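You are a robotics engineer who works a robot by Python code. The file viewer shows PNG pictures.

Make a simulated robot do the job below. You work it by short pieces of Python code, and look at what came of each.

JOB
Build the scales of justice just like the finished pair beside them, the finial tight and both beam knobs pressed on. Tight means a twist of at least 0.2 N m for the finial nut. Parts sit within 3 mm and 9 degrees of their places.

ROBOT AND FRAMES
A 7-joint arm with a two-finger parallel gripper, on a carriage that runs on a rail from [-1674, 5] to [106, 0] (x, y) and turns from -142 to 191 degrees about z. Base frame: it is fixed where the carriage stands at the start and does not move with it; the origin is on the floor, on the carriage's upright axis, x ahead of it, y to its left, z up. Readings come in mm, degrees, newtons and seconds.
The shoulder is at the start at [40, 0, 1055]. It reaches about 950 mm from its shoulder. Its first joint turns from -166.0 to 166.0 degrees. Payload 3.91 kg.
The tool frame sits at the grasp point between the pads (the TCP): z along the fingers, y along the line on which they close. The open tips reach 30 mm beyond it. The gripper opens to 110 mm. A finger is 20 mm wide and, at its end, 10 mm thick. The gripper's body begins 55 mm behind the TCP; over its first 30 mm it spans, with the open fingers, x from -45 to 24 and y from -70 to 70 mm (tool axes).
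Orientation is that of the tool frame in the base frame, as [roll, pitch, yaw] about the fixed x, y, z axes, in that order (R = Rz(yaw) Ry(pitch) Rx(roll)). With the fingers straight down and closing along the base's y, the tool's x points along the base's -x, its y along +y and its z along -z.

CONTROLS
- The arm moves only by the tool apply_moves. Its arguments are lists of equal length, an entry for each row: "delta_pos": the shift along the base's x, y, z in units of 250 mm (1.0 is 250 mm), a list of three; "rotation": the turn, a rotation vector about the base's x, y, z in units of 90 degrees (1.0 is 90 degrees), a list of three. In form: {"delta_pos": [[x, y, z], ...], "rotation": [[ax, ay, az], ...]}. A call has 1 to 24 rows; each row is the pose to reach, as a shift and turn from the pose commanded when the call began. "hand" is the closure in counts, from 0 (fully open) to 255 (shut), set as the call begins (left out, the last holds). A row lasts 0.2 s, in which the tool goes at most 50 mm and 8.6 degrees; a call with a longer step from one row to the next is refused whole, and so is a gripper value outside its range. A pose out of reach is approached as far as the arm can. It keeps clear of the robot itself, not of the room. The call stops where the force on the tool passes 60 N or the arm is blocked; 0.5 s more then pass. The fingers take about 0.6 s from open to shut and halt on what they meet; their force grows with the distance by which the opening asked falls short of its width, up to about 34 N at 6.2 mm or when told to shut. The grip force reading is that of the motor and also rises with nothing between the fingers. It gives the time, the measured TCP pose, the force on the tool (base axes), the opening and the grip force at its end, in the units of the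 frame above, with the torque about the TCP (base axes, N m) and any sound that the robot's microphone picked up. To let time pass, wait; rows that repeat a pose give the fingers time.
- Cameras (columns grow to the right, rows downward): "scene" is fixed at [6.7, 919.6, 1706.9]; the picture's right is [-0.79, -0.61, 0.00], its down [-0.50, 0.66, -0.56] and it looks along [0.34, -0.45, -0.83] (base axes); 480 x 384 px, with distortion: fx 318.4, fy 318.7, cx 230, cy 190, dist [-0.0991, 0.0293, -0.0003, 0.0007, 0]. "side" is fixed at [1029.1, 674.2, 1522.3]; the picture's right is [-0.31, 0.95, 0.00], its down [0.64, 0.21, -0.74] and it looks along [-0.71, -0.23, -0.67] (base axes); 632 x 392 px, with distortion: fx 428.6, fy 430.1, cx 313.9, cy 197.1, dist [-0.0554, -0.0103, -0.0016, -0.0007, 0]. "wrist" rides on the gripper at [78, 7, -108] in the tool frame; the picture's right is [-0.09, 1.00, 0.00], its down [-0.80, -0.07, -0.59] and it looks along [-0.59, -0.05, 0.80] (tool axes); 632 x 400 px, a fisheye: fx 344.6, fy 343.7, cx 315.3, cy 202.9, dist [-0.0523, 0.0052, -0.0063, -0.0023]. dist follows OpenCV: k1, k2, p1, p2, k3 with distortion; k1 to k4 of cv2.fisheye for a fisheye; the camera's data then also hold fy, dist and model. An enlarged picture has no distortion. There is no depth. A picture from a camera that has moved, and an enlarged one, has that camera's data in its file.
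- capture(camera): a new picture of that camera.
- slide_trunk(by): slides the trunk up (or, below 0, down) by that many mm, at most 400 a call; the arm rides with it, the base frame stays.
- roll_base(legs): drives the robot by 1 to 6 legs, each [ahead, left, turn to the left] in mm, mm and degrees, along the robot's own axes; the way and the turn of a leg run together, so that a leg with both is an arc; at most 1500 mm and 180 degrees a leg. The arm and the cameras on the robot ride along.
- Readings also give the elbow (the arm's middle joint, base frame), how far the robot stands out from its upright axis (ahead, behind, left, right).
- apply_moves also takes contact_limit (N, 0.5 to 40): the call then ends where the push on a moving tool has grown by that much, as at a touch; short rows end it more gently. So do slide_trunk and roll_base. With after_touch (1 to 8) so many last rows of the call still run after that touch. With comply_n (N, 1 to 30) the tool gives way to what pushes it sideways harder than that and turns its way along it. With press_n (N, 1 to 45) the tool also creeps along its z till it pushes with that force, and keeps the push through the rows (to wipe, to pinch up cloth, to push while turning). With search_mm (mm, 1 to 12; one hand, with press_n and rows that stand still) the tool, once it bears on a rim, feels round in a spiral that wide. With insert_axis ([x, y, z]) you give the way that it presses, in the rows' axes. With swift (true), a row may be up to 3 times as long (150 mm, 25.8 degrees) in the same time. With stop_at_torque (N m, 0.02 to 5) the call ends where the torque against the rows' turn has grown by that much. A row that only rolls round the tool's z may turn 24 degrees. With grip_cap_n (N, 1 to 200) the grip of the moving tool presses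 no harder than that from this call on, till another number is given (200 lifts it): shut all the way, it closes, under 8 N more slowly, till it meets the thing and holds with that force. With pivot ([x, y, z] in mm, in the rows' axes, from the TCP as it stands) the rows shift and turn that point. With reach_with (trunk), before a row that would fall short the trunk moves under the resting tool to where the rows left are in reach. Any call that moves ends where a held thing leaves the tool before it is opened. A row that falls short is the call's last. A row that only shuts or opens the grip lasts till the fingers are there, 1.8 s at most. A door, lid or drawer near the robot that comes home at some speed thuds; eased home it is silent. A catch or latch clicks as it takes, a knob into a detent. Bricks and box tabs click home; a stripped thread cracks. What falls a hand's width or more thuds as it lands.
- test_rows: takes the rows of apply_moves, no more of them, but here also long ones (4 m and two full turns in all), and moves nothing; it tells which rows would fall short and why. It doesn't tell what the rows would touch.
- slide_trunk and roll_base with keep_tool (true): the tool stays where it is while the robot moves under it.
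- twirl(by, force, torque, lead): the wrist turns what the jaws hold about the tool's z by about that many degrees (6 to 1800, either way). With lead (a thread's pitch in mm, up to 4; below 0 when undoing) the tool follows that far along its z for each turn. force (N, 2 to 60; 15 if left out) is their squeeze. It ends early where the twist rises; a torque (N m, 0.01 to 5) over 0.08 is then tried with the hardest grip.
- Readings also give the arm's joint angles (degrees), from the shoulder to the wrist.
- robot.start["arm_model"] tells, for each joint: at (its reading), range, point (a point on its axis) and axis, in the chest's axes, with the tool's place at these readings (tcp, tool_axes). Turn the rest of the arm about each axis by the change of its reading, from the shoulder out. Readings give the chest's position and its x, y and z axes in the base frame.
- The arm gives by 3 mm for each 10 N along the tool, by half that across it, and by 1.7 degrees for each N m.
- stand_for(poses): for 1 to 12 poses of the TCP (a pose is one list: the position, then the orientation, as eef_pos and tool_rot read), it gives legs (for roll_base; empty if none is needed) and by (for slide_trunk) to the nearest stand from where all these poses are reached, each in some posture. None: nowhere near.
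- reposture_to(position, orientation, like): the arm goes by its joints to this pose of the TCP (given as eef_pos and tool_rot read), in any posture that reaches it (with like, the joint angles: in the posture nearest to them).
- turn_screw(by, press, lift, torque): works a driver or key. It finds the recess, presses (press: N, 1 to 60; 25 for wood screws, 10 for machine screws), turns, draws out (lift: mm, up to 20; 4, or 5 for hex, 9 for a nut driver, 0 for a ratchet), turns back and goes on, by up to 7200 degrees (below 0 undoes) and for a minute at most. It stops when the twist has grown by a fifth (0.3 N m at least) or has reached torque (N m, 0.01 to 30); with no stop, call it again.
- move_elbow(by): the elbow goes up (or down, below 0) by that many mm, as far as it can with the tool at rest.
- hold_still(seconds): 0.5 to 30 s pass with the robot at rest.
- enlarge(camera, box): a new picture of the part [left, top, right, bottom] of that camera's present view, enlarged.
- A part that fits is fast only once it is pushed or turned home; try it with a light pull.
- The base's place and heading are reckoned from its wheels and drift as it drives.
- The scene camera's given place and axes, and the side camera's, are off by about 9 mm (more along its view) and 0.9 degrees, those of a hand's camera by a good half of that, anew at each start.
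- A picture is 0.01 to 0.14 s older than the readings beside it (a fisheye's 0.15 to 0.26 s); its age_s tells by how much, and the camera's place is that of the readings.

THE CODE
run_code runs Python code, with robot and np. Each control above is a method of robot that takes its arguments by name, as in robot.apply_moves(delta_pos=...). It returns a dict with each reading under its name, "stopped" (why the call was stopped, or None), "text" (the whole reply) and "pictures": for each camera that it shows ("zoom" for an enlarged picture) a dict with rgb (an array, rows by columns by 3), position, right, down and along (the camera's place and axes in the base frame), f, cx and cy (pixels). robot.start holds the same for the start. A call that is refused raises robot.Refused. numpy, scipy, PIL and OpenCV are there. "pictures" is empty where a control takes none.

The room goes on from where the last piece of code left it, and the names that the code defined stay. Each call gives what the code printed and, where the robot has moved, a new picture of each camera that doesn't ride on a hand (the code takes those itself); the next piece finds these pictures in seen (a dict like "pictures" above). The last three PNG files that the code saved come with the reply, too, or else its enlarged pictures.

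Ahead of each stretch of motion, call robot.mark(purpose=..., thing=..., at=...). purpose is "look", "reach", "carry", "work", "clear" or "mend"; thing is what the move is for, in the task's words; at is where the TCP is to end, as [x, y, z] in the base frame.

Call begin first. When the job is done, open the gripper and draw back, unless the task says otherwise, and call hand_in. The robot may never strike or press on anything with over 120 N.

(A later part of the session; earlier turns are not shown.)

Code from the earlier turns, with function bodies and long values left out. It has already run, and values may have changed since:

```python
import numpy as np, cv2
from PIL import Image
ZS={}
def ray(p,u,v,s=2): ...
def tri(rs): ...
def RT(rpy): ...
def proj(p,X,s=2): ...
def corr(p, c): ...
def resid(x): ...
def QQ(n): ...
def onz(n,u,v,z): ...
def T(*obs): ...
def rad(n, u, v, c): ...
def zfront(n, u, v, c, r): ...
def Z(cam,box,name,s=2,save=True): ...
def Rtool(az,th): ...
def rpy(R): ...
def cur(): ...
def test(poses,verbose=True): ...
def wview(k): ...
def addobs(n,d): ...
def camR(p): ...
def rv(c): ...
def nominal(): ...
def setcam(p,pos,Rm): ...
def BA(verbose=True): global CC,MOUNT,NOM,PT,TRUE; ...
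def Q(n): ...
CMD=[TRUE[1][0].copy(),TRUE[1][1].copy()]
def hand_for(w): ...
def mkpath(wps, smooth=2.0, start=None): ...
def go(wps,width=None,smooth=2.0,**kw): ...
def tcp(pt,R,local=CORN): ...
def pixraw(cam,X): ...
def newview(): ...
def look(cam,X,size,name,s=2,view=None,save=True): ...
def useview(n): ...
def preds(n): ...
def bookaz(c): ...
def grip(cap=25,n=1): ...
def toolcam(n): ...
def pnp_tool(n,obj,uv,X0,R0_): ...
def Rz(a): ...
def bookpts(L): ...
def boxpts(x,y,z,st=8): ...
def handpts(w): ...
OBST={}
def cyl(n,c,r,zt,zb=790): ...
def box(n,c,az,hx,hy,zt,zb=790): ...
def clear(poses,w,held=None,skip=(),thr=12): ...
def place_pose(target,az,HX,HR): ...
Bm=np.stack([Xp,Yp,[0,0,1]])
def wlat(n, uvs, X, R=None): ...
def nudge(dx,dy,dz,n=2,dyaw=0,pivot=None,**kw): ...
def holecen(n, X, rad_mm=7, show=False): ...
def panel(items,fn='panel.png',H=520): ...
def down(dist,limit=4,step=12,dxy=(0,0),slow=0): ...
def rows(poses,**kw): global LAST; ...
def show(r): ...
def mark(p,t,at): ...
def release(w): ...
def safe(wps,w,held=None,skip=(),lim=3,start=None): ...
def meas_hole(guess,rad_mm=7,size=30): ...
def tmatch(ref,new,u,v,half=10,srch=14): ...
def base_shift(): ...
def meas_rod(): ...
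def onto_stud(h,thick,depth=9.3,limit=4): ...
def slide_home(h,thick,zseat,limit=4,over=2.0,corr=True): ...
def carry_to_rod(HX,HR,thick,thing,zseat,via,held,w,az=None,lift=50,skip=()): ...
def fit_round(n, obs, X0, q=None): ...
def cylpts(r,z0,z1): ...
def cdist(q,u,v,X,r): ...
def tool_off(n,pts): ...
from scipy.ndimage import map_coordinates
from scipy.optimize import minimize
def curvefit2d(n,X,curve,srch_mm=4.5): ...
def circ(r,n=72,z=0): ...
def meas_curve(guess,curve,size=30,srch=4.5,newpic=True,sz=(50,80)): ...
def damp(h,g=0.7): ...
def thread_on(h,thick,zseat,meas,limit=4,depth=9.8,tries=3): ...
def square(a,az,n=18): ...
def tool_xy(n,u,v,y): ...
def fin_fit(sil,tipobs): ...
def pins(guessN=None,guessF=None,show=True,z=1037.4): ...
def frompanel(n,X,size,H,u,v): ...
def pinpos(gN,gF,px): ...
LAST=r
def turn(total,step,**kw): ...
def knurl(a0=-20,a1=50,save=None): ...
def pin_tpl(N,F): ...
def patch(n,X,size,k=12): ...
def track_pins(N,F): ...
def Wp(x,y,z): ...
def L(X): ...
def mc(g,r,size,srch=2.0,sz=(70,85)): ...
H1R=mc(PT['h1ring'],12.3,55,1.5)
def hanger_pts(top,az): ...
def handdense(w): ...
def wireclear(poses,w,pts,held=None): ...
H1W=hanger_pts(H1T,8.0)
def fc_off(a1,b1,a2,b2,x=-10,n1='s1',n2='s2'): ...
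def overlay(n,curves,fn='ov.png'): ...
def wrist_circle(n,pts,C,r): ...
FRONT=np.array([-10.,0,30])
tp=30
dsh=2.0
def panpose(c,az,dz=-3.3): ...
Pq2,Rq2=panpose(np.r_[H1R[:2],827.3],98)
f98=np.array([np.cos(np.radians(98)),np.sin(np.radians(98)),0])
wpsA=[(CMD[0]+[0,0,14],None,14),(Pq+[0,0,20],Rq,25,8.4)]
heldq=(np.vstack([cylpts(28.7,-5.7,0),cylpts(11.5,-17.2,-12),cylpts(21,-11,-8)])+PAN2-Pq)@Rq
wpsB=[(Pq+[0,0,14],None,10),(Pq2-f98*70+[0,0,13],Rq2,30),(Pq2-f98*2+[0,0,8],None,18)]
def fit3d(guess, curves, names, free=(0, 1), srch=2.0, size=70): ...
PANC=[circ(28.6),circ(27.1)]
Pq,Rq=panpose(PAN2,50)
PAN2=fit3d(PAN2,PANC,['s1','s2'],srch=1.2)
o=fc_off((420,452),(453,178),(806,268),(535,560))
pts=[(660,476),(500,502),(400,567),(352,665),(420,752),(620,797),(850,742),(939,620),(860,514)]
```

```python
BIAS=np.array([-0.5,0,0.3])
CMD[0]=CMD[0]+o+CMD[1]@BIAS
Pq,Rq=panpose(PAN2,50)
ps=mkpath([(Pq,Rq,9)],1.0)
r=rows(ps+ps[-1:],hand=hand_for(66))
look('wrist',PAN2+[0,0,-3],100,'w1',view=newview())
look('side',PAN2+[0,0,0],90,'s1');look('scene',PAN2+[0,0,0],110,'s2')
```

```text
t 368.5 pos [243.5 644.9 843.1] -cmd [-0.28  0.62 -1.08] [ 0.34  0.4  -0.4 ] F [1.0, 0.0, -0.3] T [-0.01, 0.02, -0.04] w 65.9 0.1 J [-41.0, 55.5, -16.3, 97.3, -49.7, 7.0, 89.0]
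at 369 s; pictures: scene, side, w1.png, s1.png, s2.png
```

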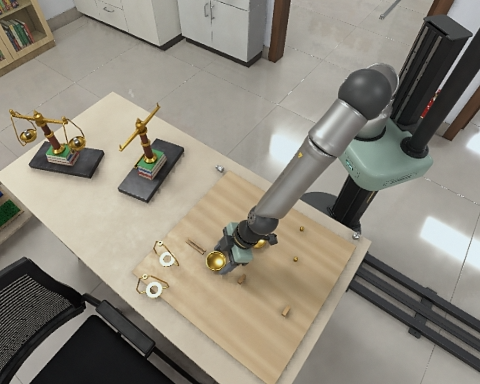

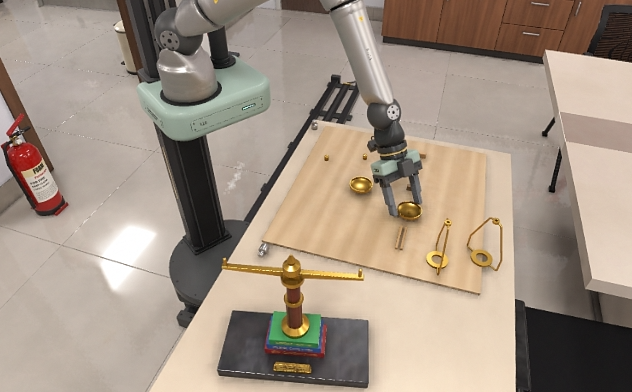

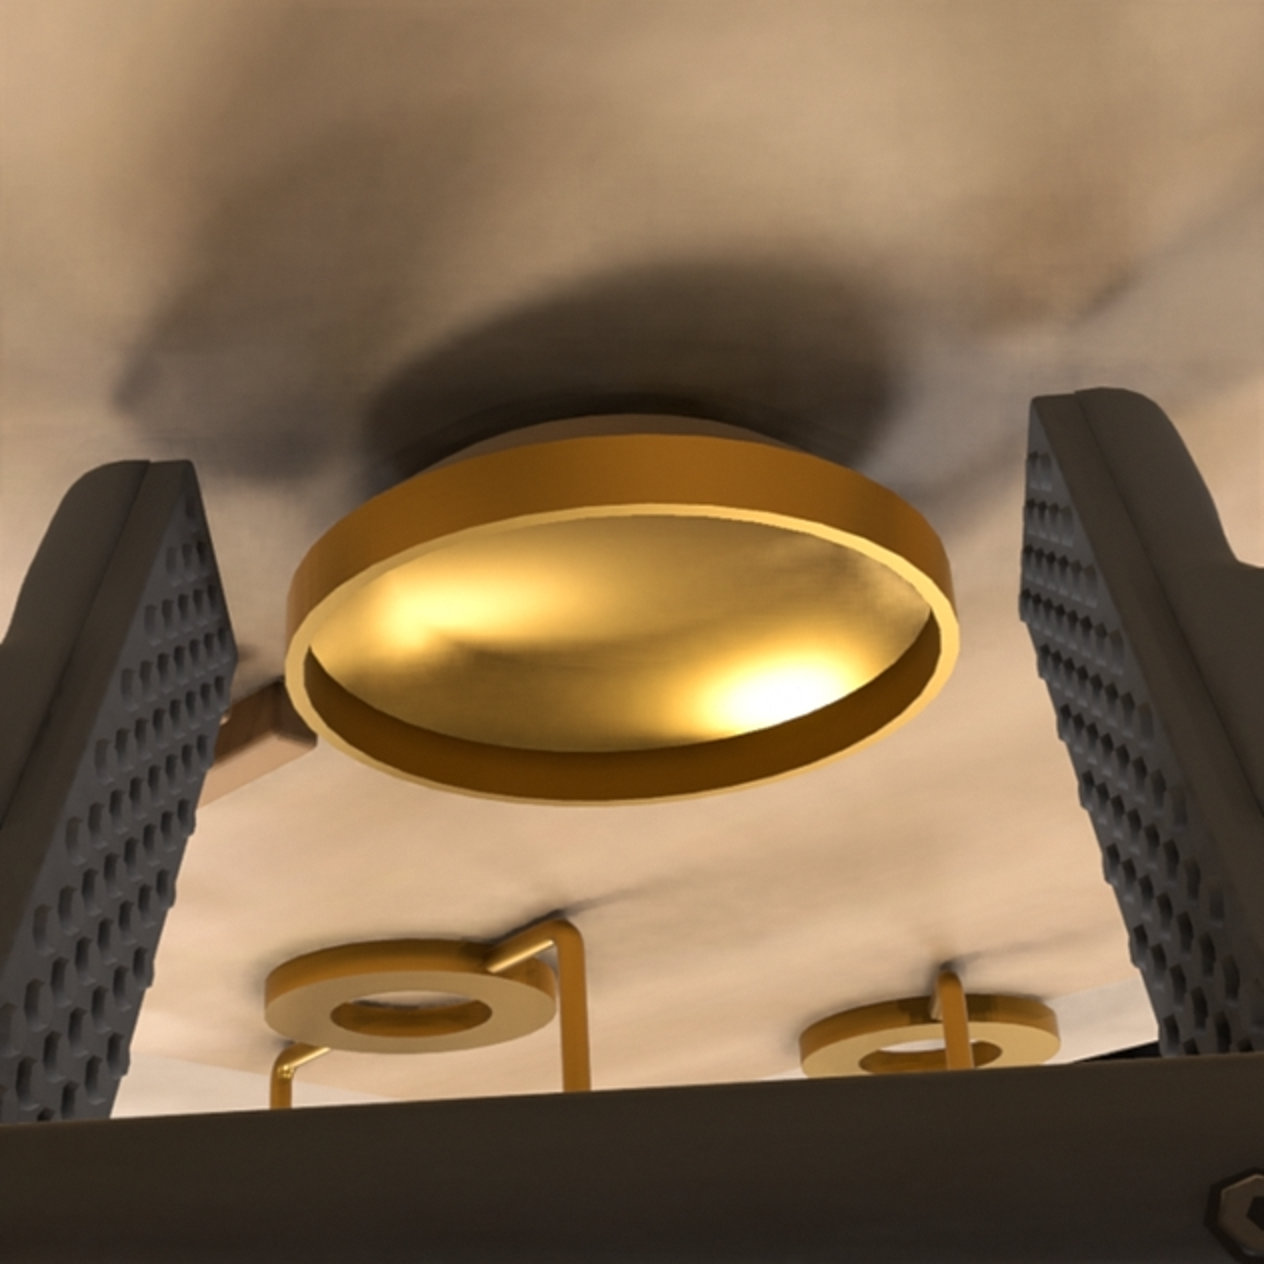

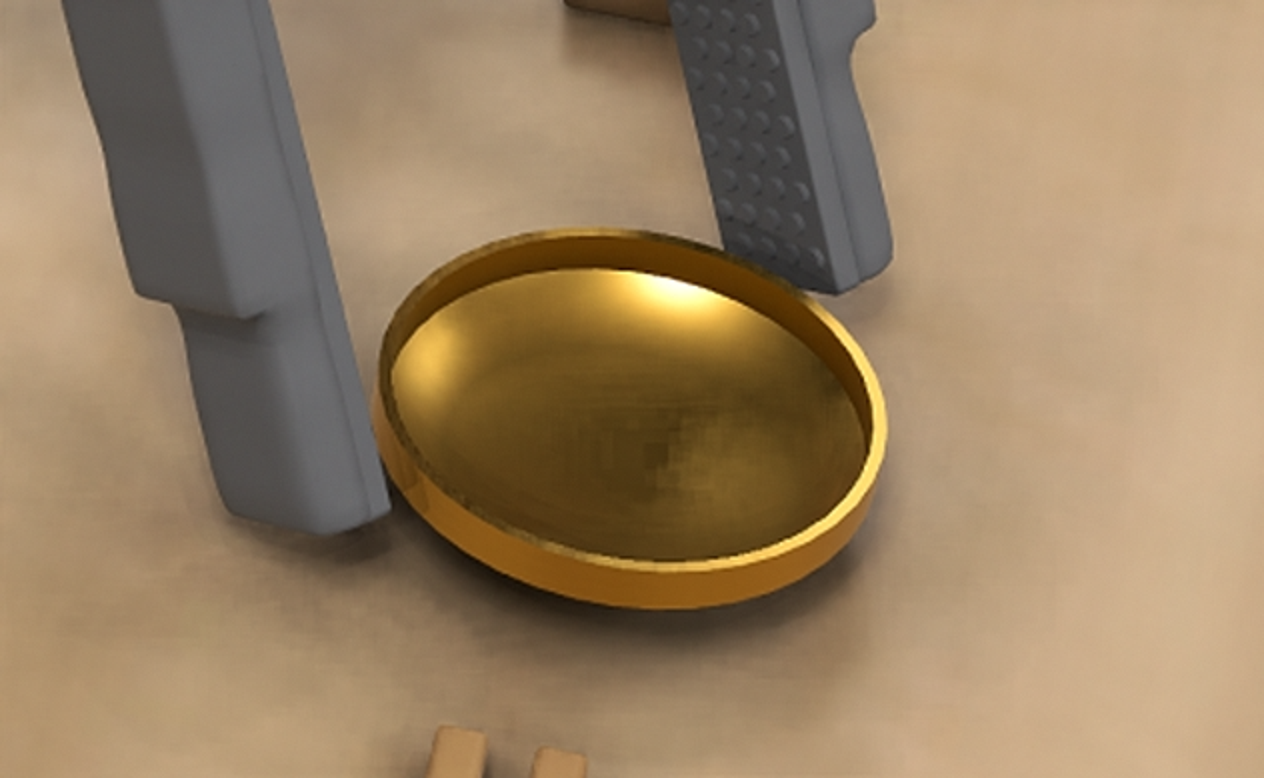

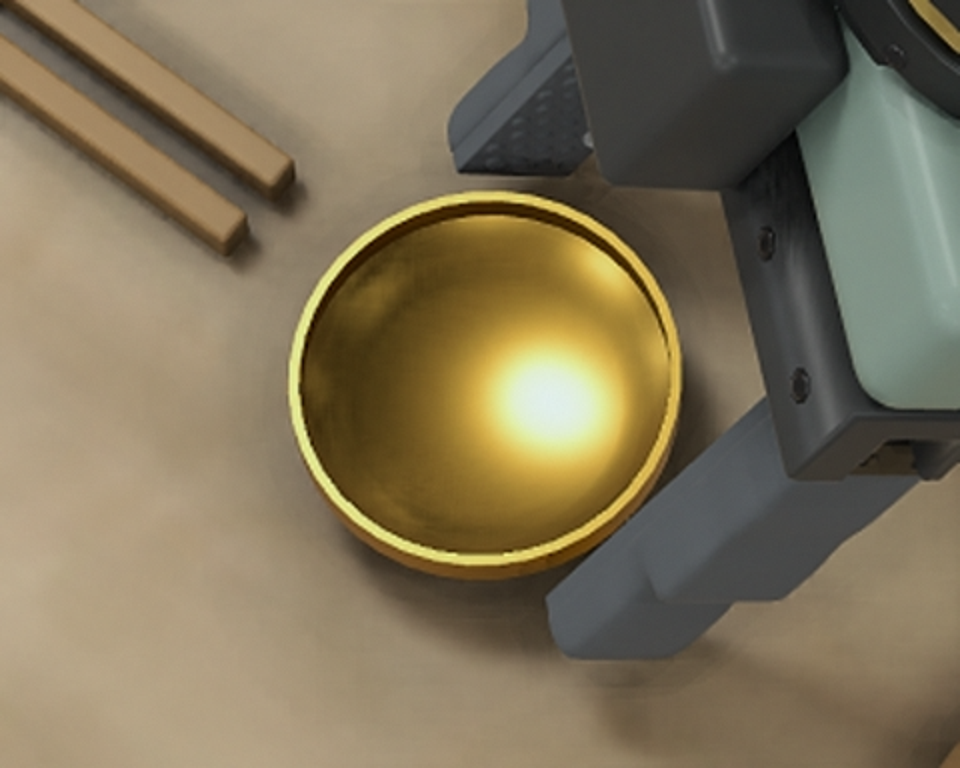

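```python
o=fc_off((389,510),(457,172),(837,294),(546,598))
pts=[(650,503),(450,527),(330,594),(285,675),(380,767),(600,806),(850,757),(960,630),(880,546)]
ow=wrist_circle('w1',pts,PAN2,28.7)
fcn=CMD[0]+o+CMD[1]@(FRONT+BIAS);d=fcn-PAN2;print('front corner vs rim centre: fwd,left,up',Rz(50).T@d)
```

```text
gap 67.7 [0.0, 0.0] [0.1, 0.1] true-CMD [-0.34  0.1   0.57] tool [-0.16  0.32 -0.56]
wrist true-CMD [-0.62  0.04  0.46] [-0.08  0.33 -0.17  0.06 -0.16  0.14  0.09 -0.05 -0.07]
front corner vs rim centre: fwd,left,up [-1.56  0.32 -2.74]
at 369 s; pictures: none, as the robot has not moved
```

```python
r=grip(24,4)
look('wrist',PAN2+[0,0,-3],100,'w1',view=newview())
look('side',PAN2+[0,0,0],90,'s1',save=False);look('scene',PAN2+[0,0,0],110,'s2',save=False)
PH=fit3d(PAN2,PANC,['s1','s2'],srch=2.1);print(PH)
```

```text
t 369.9 pos [243.4 645.  843.2] -cmd [-0.38  0.72 -0.98] [ 0.34  0.4  -0.4 ] F [0.5, -0.3, 0.4] T [0.03, -0.03, 0.0] w 55.7 22.5 J [-40.9, 55.5, -16.2, 97.3, -49.7, 7.0, 89.0] 
   >> ['mean force: [0.02, -0.13, -0.12]']
[260.3  664.11 826.5 ]
at 370 s; pictures: scene, side, w1.png, panel.png
```

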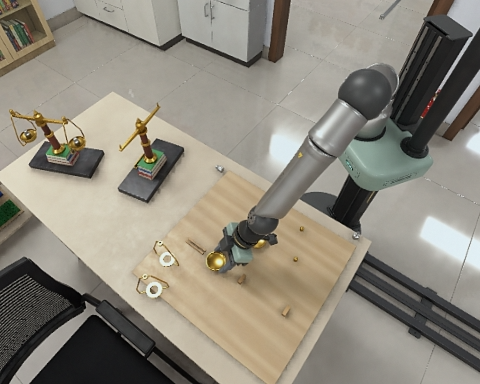

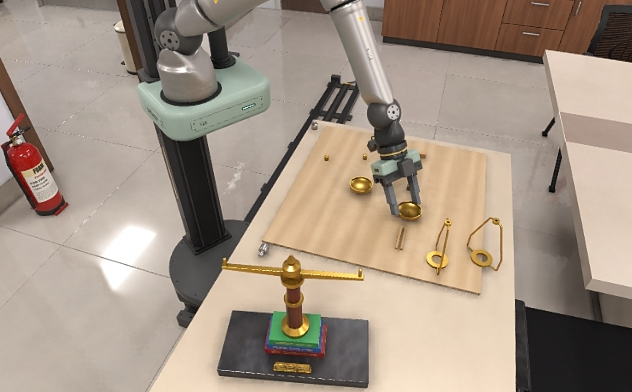

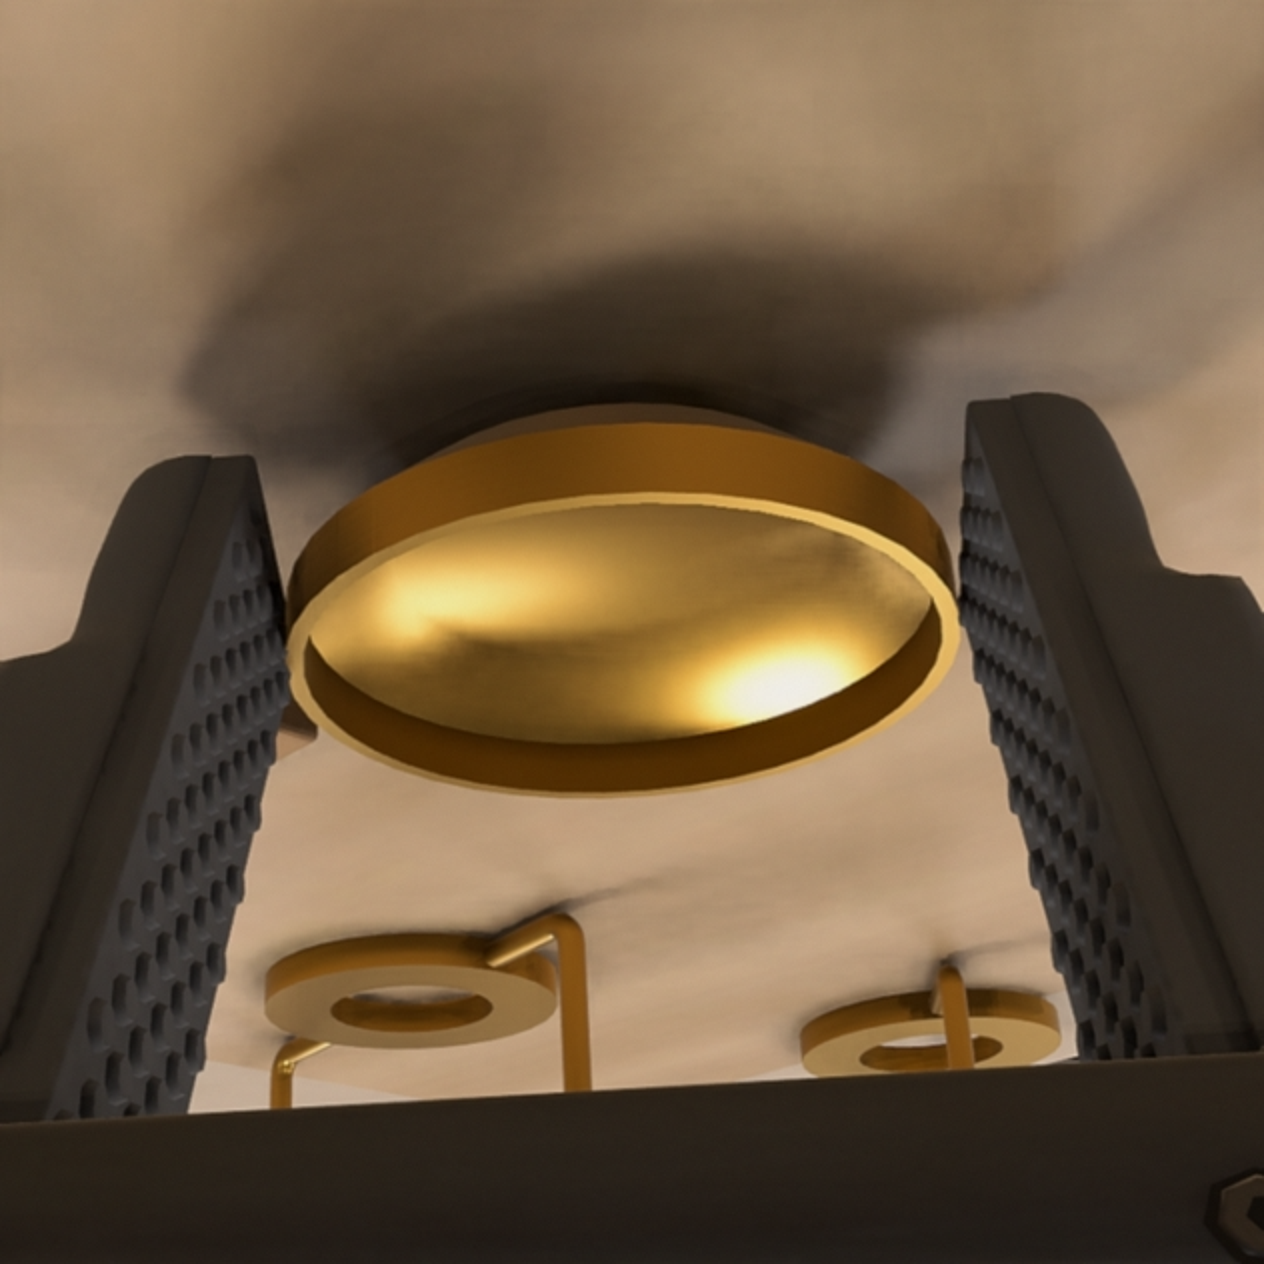

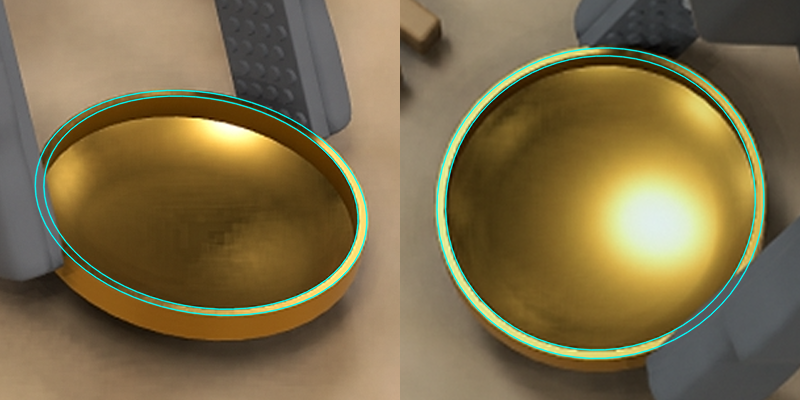

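```python
P,R=CMD[0].copy(),CMD[1].copy();HXq=R.T@(PH-P);print(HXq)
w_ref=ZS['w1']['rgb'].copy()
Rq2=Rtool(98,tp);Pq2=np.r_[H1R[:2],827.3]-Rq2@HXq
mark('carry','pan',Pq2)
r=go([(P+[0,0,13],None,7)],smooth=1.0)
look('wrist',CMD[0]+R@HXq+[0,0,-3],100,'w2',view=newview())
Image.fromarray(np.hstack([w_ref,ZS['w2']['rgb']])).save('w2.png')
```

```text
[-13.51   0.09  28.22]
t 370.9 pos [242.8 644.8 857. ] -cmd [-0.98  0.52 -0.18] [ 0.28  0.33 -0.45] F [0.5, 0.1, -1.3] T [-0.03, -0.01, -0.02] w 55.7 22.5 J [-39.9, 53.7, -14.8, 97.8, -49.6, 8.4, 87.7]
at 371 s; pictures: scene, side, w2.png
```

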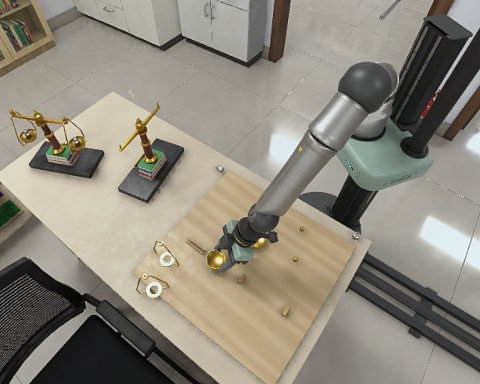

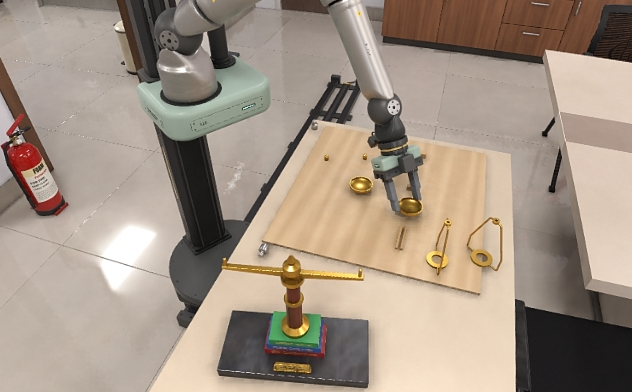

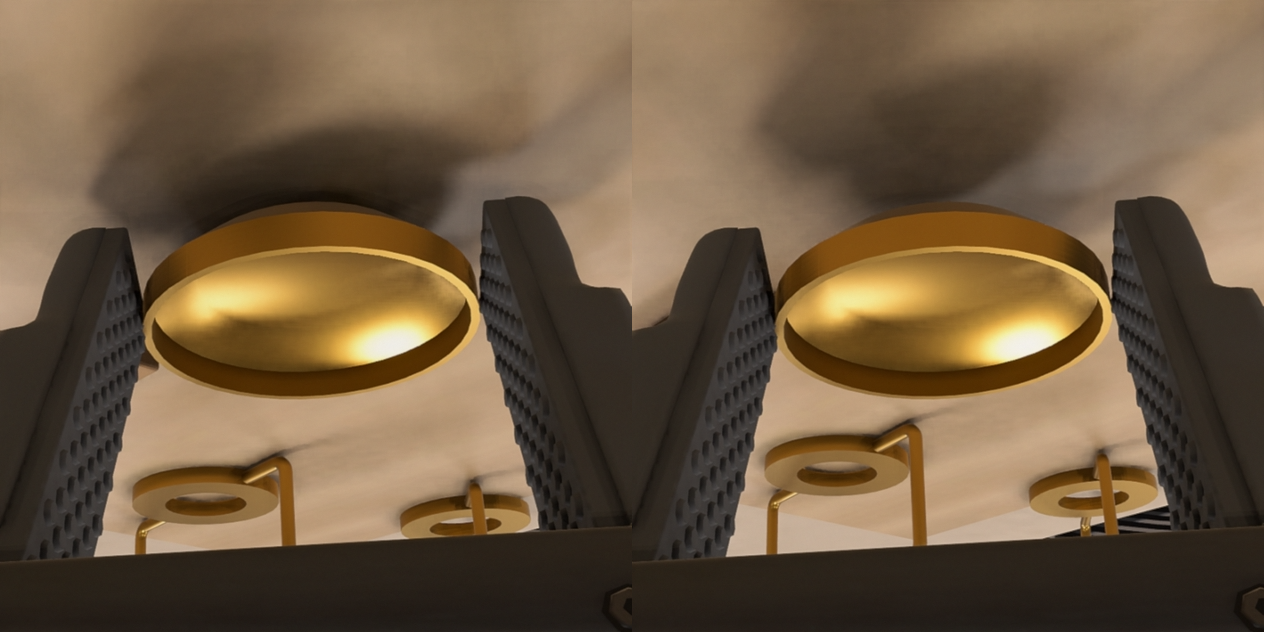

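```python
heldq=(np.vstack([cylpts(28.7,-5.7,0),cylpts(11.5,-17.2,-12),cylpts(21,-11,-8)])+PH-P)@R
wpsB=[(Pq2-f98*75+[-35,0,20],Rtool(85,tp),32,7),(Pq2-f98*55+[0,0,16],Rq2,25,6),(Pq2-f98*5+[0,0,8.5],None,18)]
ok=safe(wpsB,56,heldq,skip=('pan2','h1')) and wireclear(mkpath(wpsB),56,H1W)>2
if ok:
    r=go(wpsB);del OBST['pan2']
    C=CMD[0]+CMD[1]@HXq
    look('wrist',C+[0,0,-8],110,'w1',view=newview())
    look('side',C+[0,0,-8],100,'s1');look('scene',C+[0,0,-8],110,'s2')
```

```text
clearance {'holder': (10.4, 2, [-2.0, -11.0, 41.0])} of 12
wire clearance (np.float64(5.7), 11, [-10.0, -38.0, 30.0], [423.0, 749.0, 832.0])
t 373.5 pos [386.9 713.3 852.5] -cmd [-0.27  0.36 -0.98] [-0.16  0.42 -0.85] F [0.6, 0.2, -0.7] T [-0.05, 0.0, -0.02] w 55.7 22.6 J [17.7, 77.0, 52.4, 70.6, -60.9, 31.0, -1.1]
at 374 s; pictures: scene, side, w1.png, s1.png, s2.png
```

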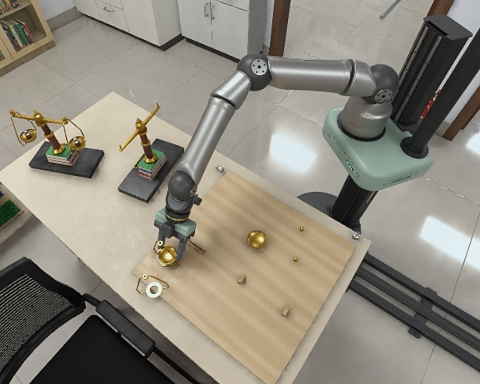

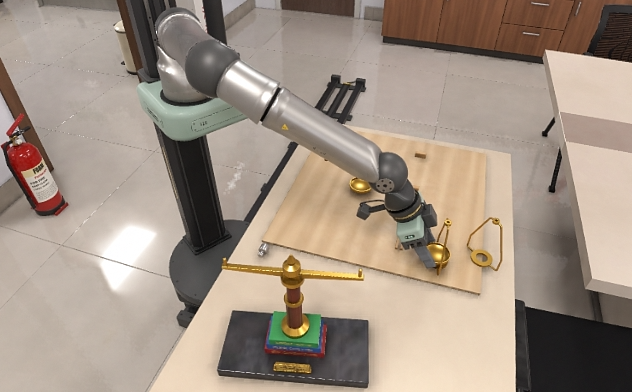

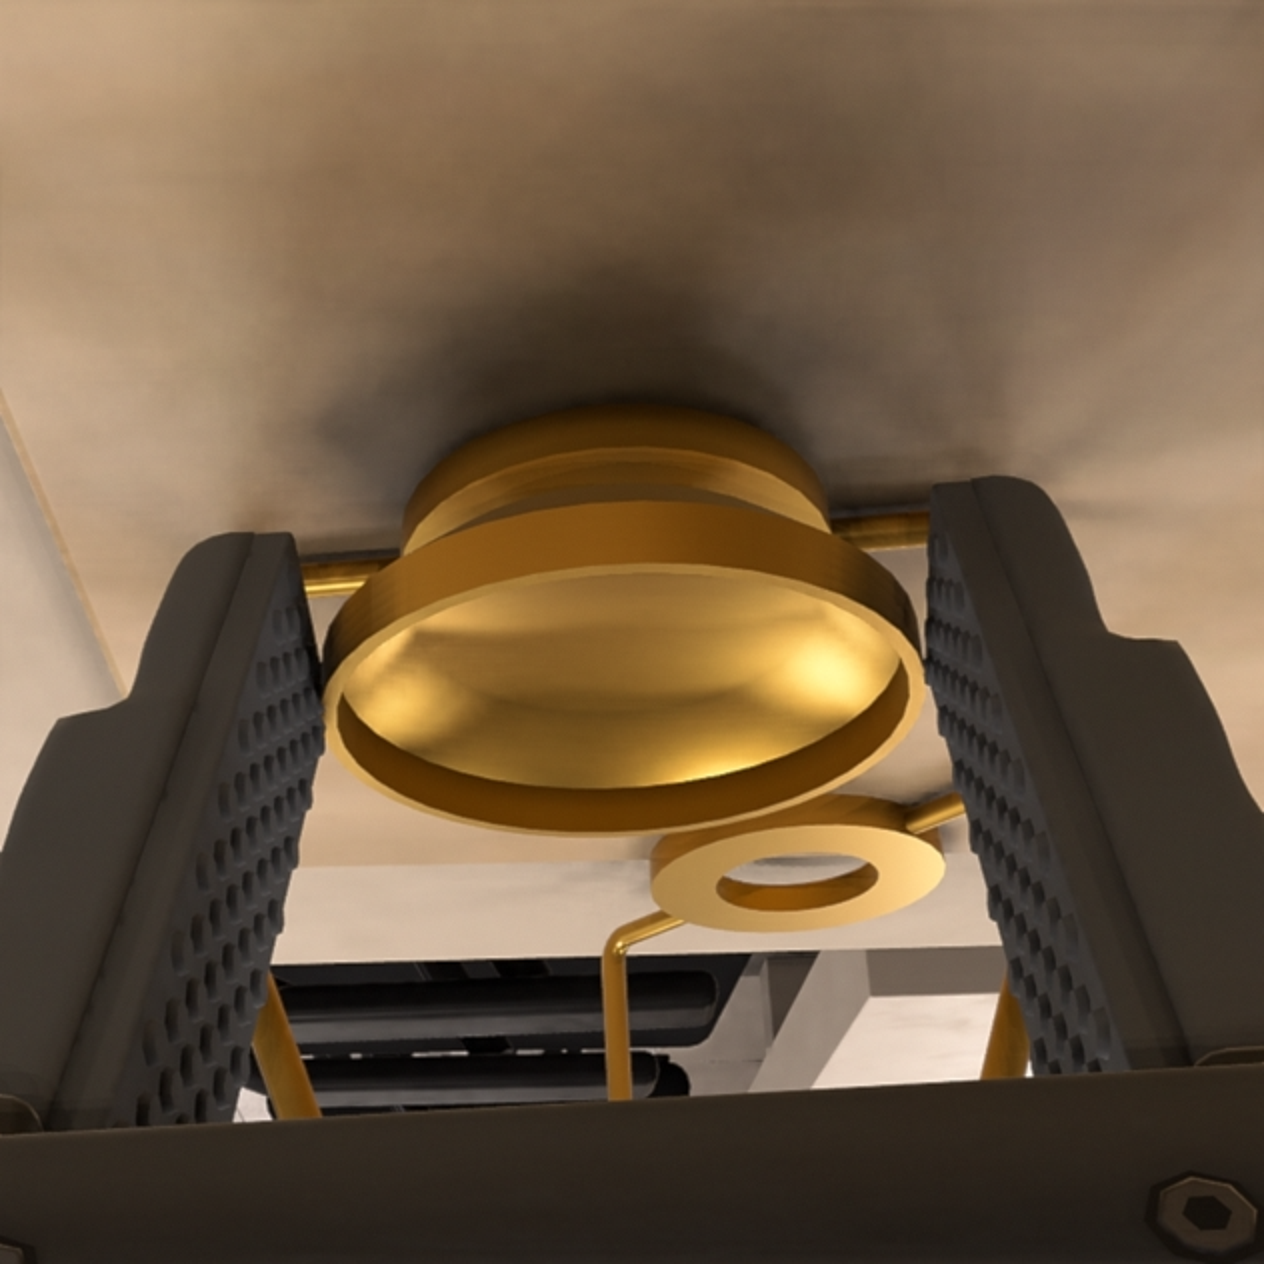

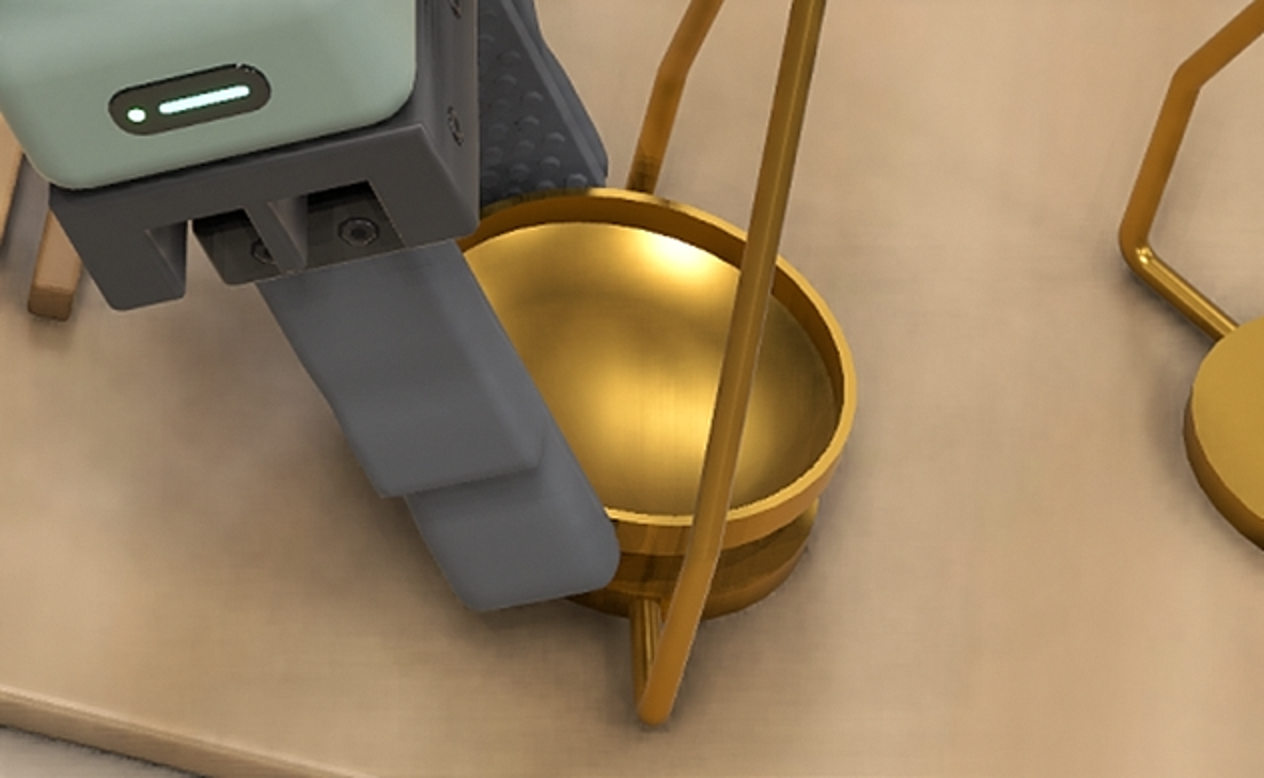

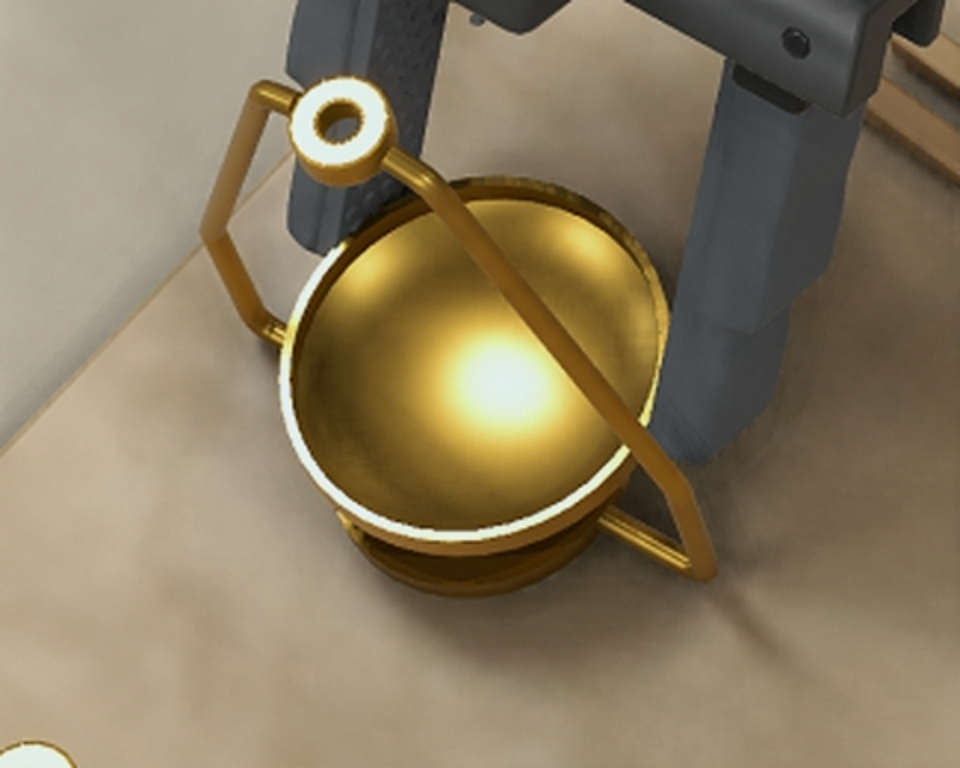

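```python
C=fit3d(CMD[0]+CMD[1]@HXq,PANC,['s1','s2'],free=(0,1,2),srch=2.4);print(C,'vs cmd',C-(CMD[0]+CMD[1]@HXq),'vs ring (fwd,left,up)',Rz(98).T@(C-H1R))
print(LAST['elbow'])
```

```text
[383.75 738.34 834.72] vs cmd [ 0.26 -0.15 -1.08] vs ring (fwd,left,up) [-5.19 -0.24 21.11]
[405.9, 286.0, 1189.7]
at 374 s; pictures: panel.png
```

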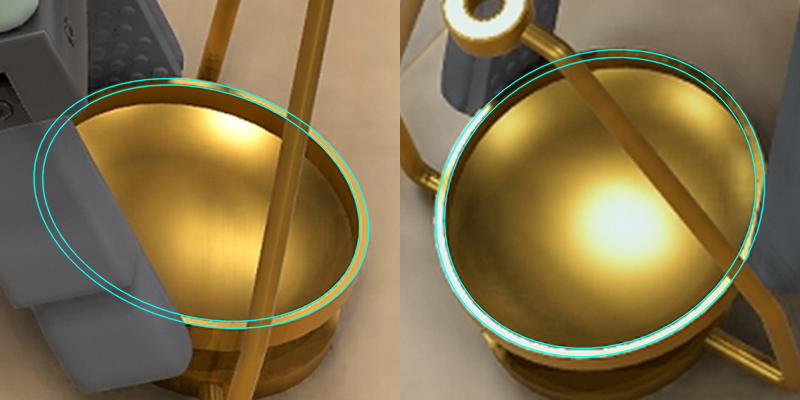

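```python
def shift(v,n=2,dyaw=0,pivot=None,**kw):
    b=Bm@np.array(v,float);return nudge(b[0],b[1],b[2],n=n,dyaw=dyaw,pivot=pivot,**kw)
CMD[0]=CMD[0]+(C-(CMD[0]+CMD[1]@HXq))
r=shift(Rz(98)@[4.7,0.2,-2.3],n=3,dyaw=0.5,pivot=HXq)
C=CMD[0]+CMD[1]@HXq
look('side',C+[0,0,-8],100,'s1');look('scene',C+[0,0,-8],110,'s2',save=False)
C=fit3d(C,PANC,['s1','s2'],free=(0,1,2),srch=1.6);print(C,'vs ring (fwd,left,up)',Rz(98).T@(C-H1R))
```

```text
t 374.7 pos [384.8 719.4 852.4] -cmd [-2.    1.95  2.3 ] [-0.16  0.41 -0.35] F [0.9, 0.3, -0.5] T [-0.01, 0.0, 0.03] w 55.7 22.4 J [17.4, 78.1, 53.2, 69.0, -60.4, 31.9, -3.3] 
[382.16 742.97 833.11] vs ring (fwd,left,up) [-0.38  0.69 19.5 ]
at 375 s; pictures: scene, side, s1.png, panel.png
```

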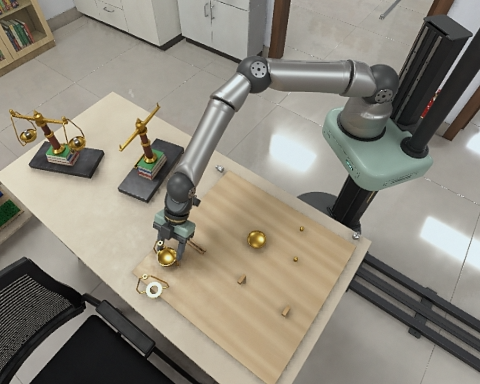

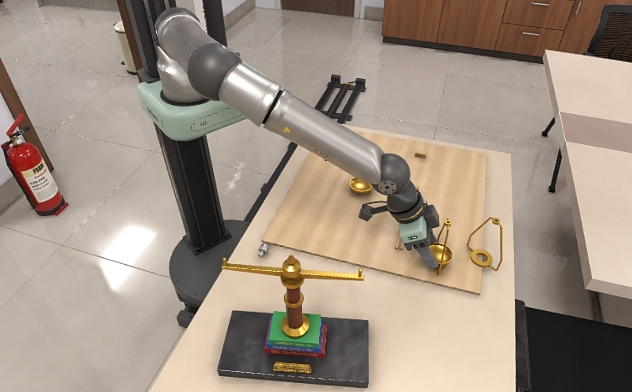

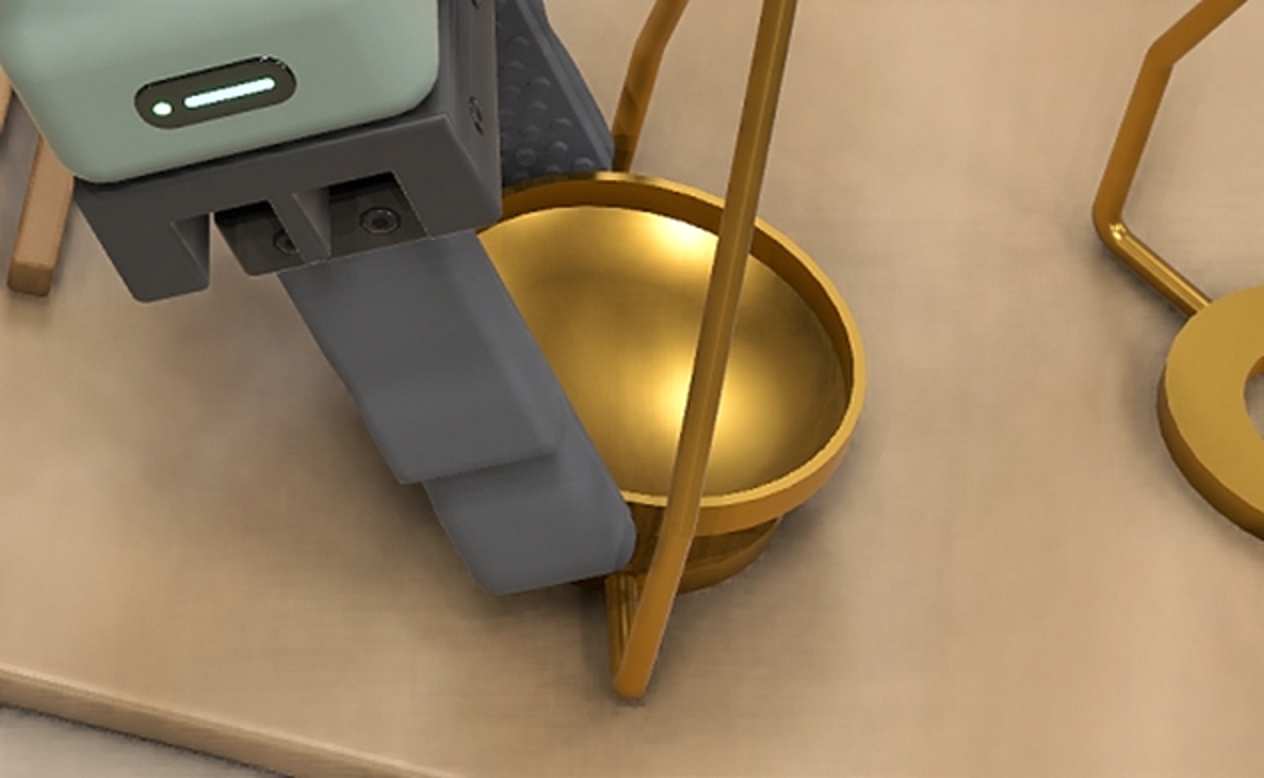

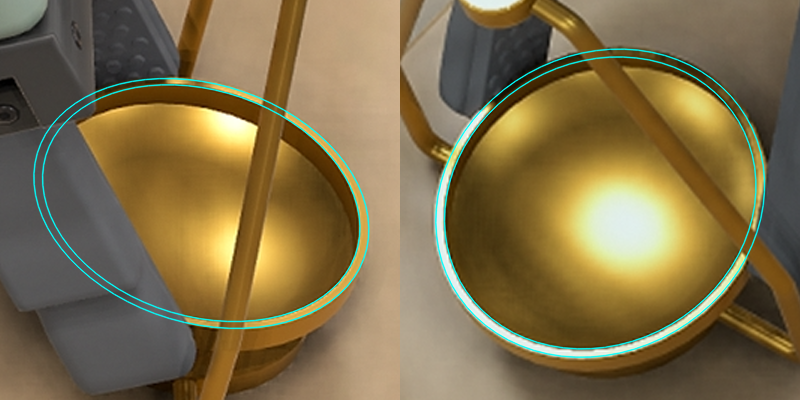

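```python
P,R=CMD[0].copy(),CMD[1].copy();lat=Rz(98)@[0,-0.5,0]
r=rows([(P+lat+[0,0,-z],R) for z in(1.2,2.6,4.0,5.2,6.2)],contact_limit=2.5)
C=C+(CMD[0]-P)
look('side',C+[0,0,-8],100,'s1');look('scene',C+[0,0,-8],110,'s2',save=False)
C=fit3d(C,PANC,['s1','s2'],free=(0,1,2),srch=2.0);print(C,'vs ring (fwd,left,up)',Rz(98).T@(C-H1R))
look('wrist',C+[0,0,-8],90,'w1',view=newview())
```

```text
t 376.0 pos [388.4 717.1 844.5] -cmd [ 1.1  -0.42  0.6 ] [-0.16  0.41 -0.35] F [-0.9, 0.1, -0.3] T [-0.04, 0.03, -0.01] w 55.7 22.5 J [17.3, 78.8, 53.0, 68.5, -60.4, 31.6, -3.7] 
[383.56 742.76 826.69] vs ring (fwd,left,up) [-0.79 -0.67 13.08]
at 376 s; pictures: scene, side, s1.png, panel.png, w1.png
```

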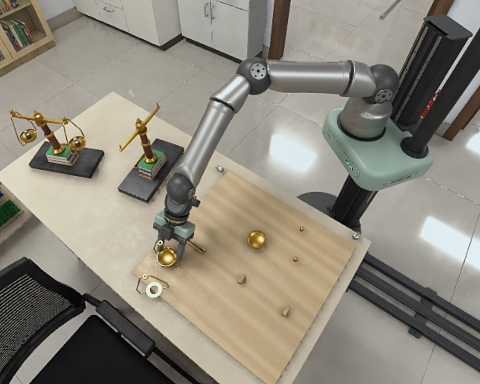

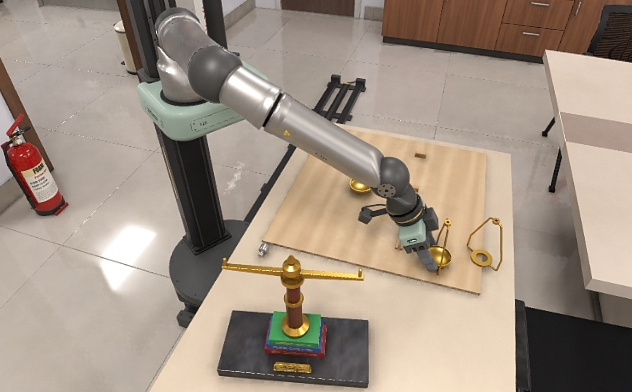

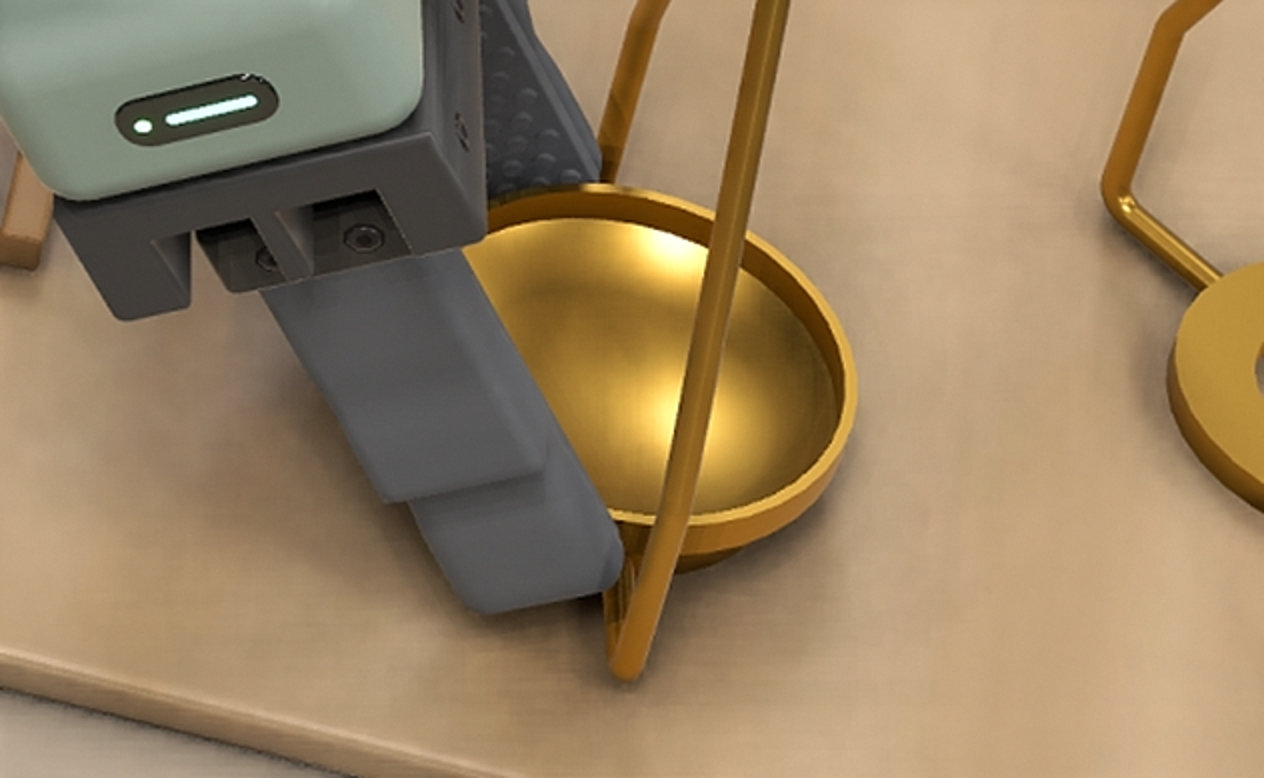

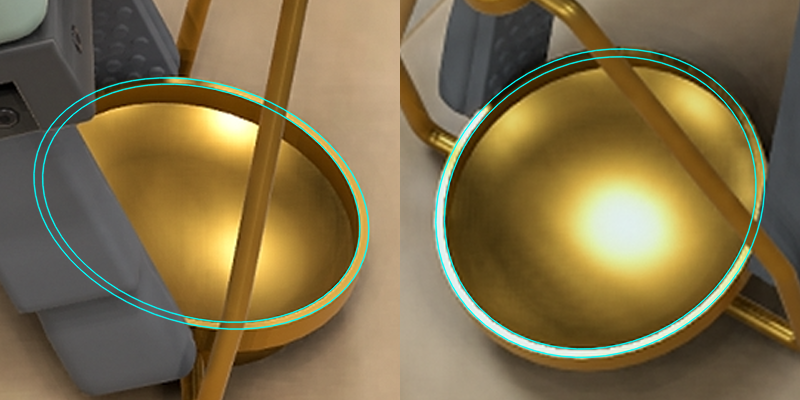

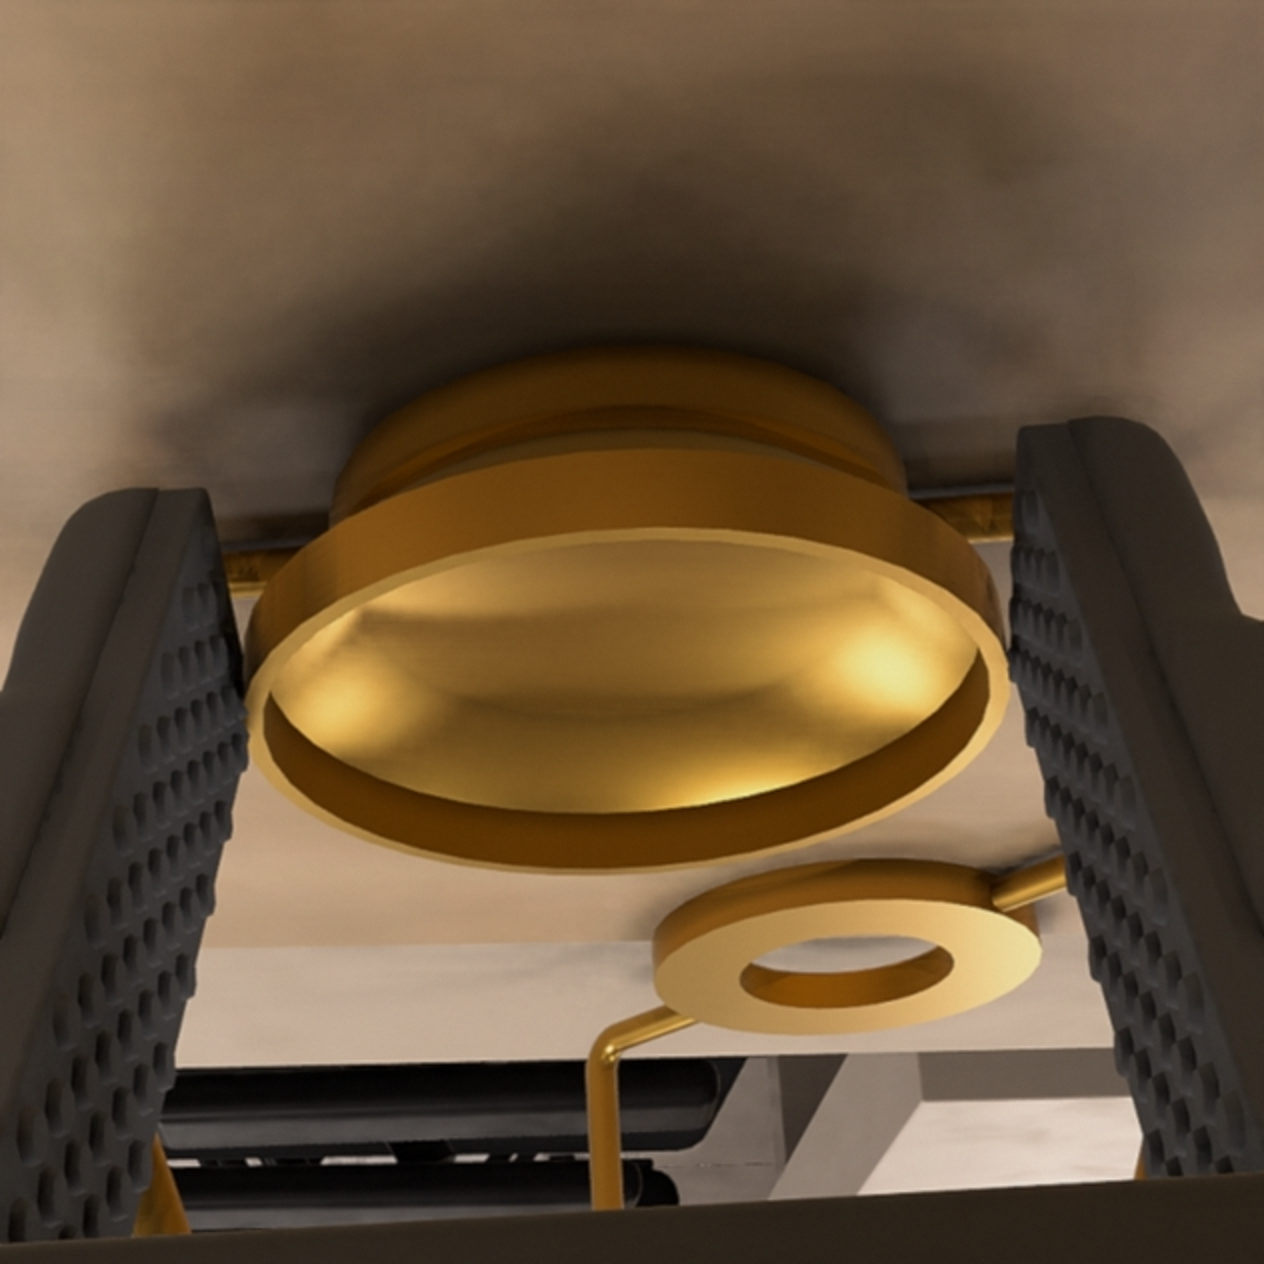

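```python
look('side',[472,376,811],48,'s1');look('scene',[472,376,811],60,'s2');look('scene',[-38,333,818],60,'s3')
```

```text
at 376 s; pictures: s1.png, s2.png, s3.png
```

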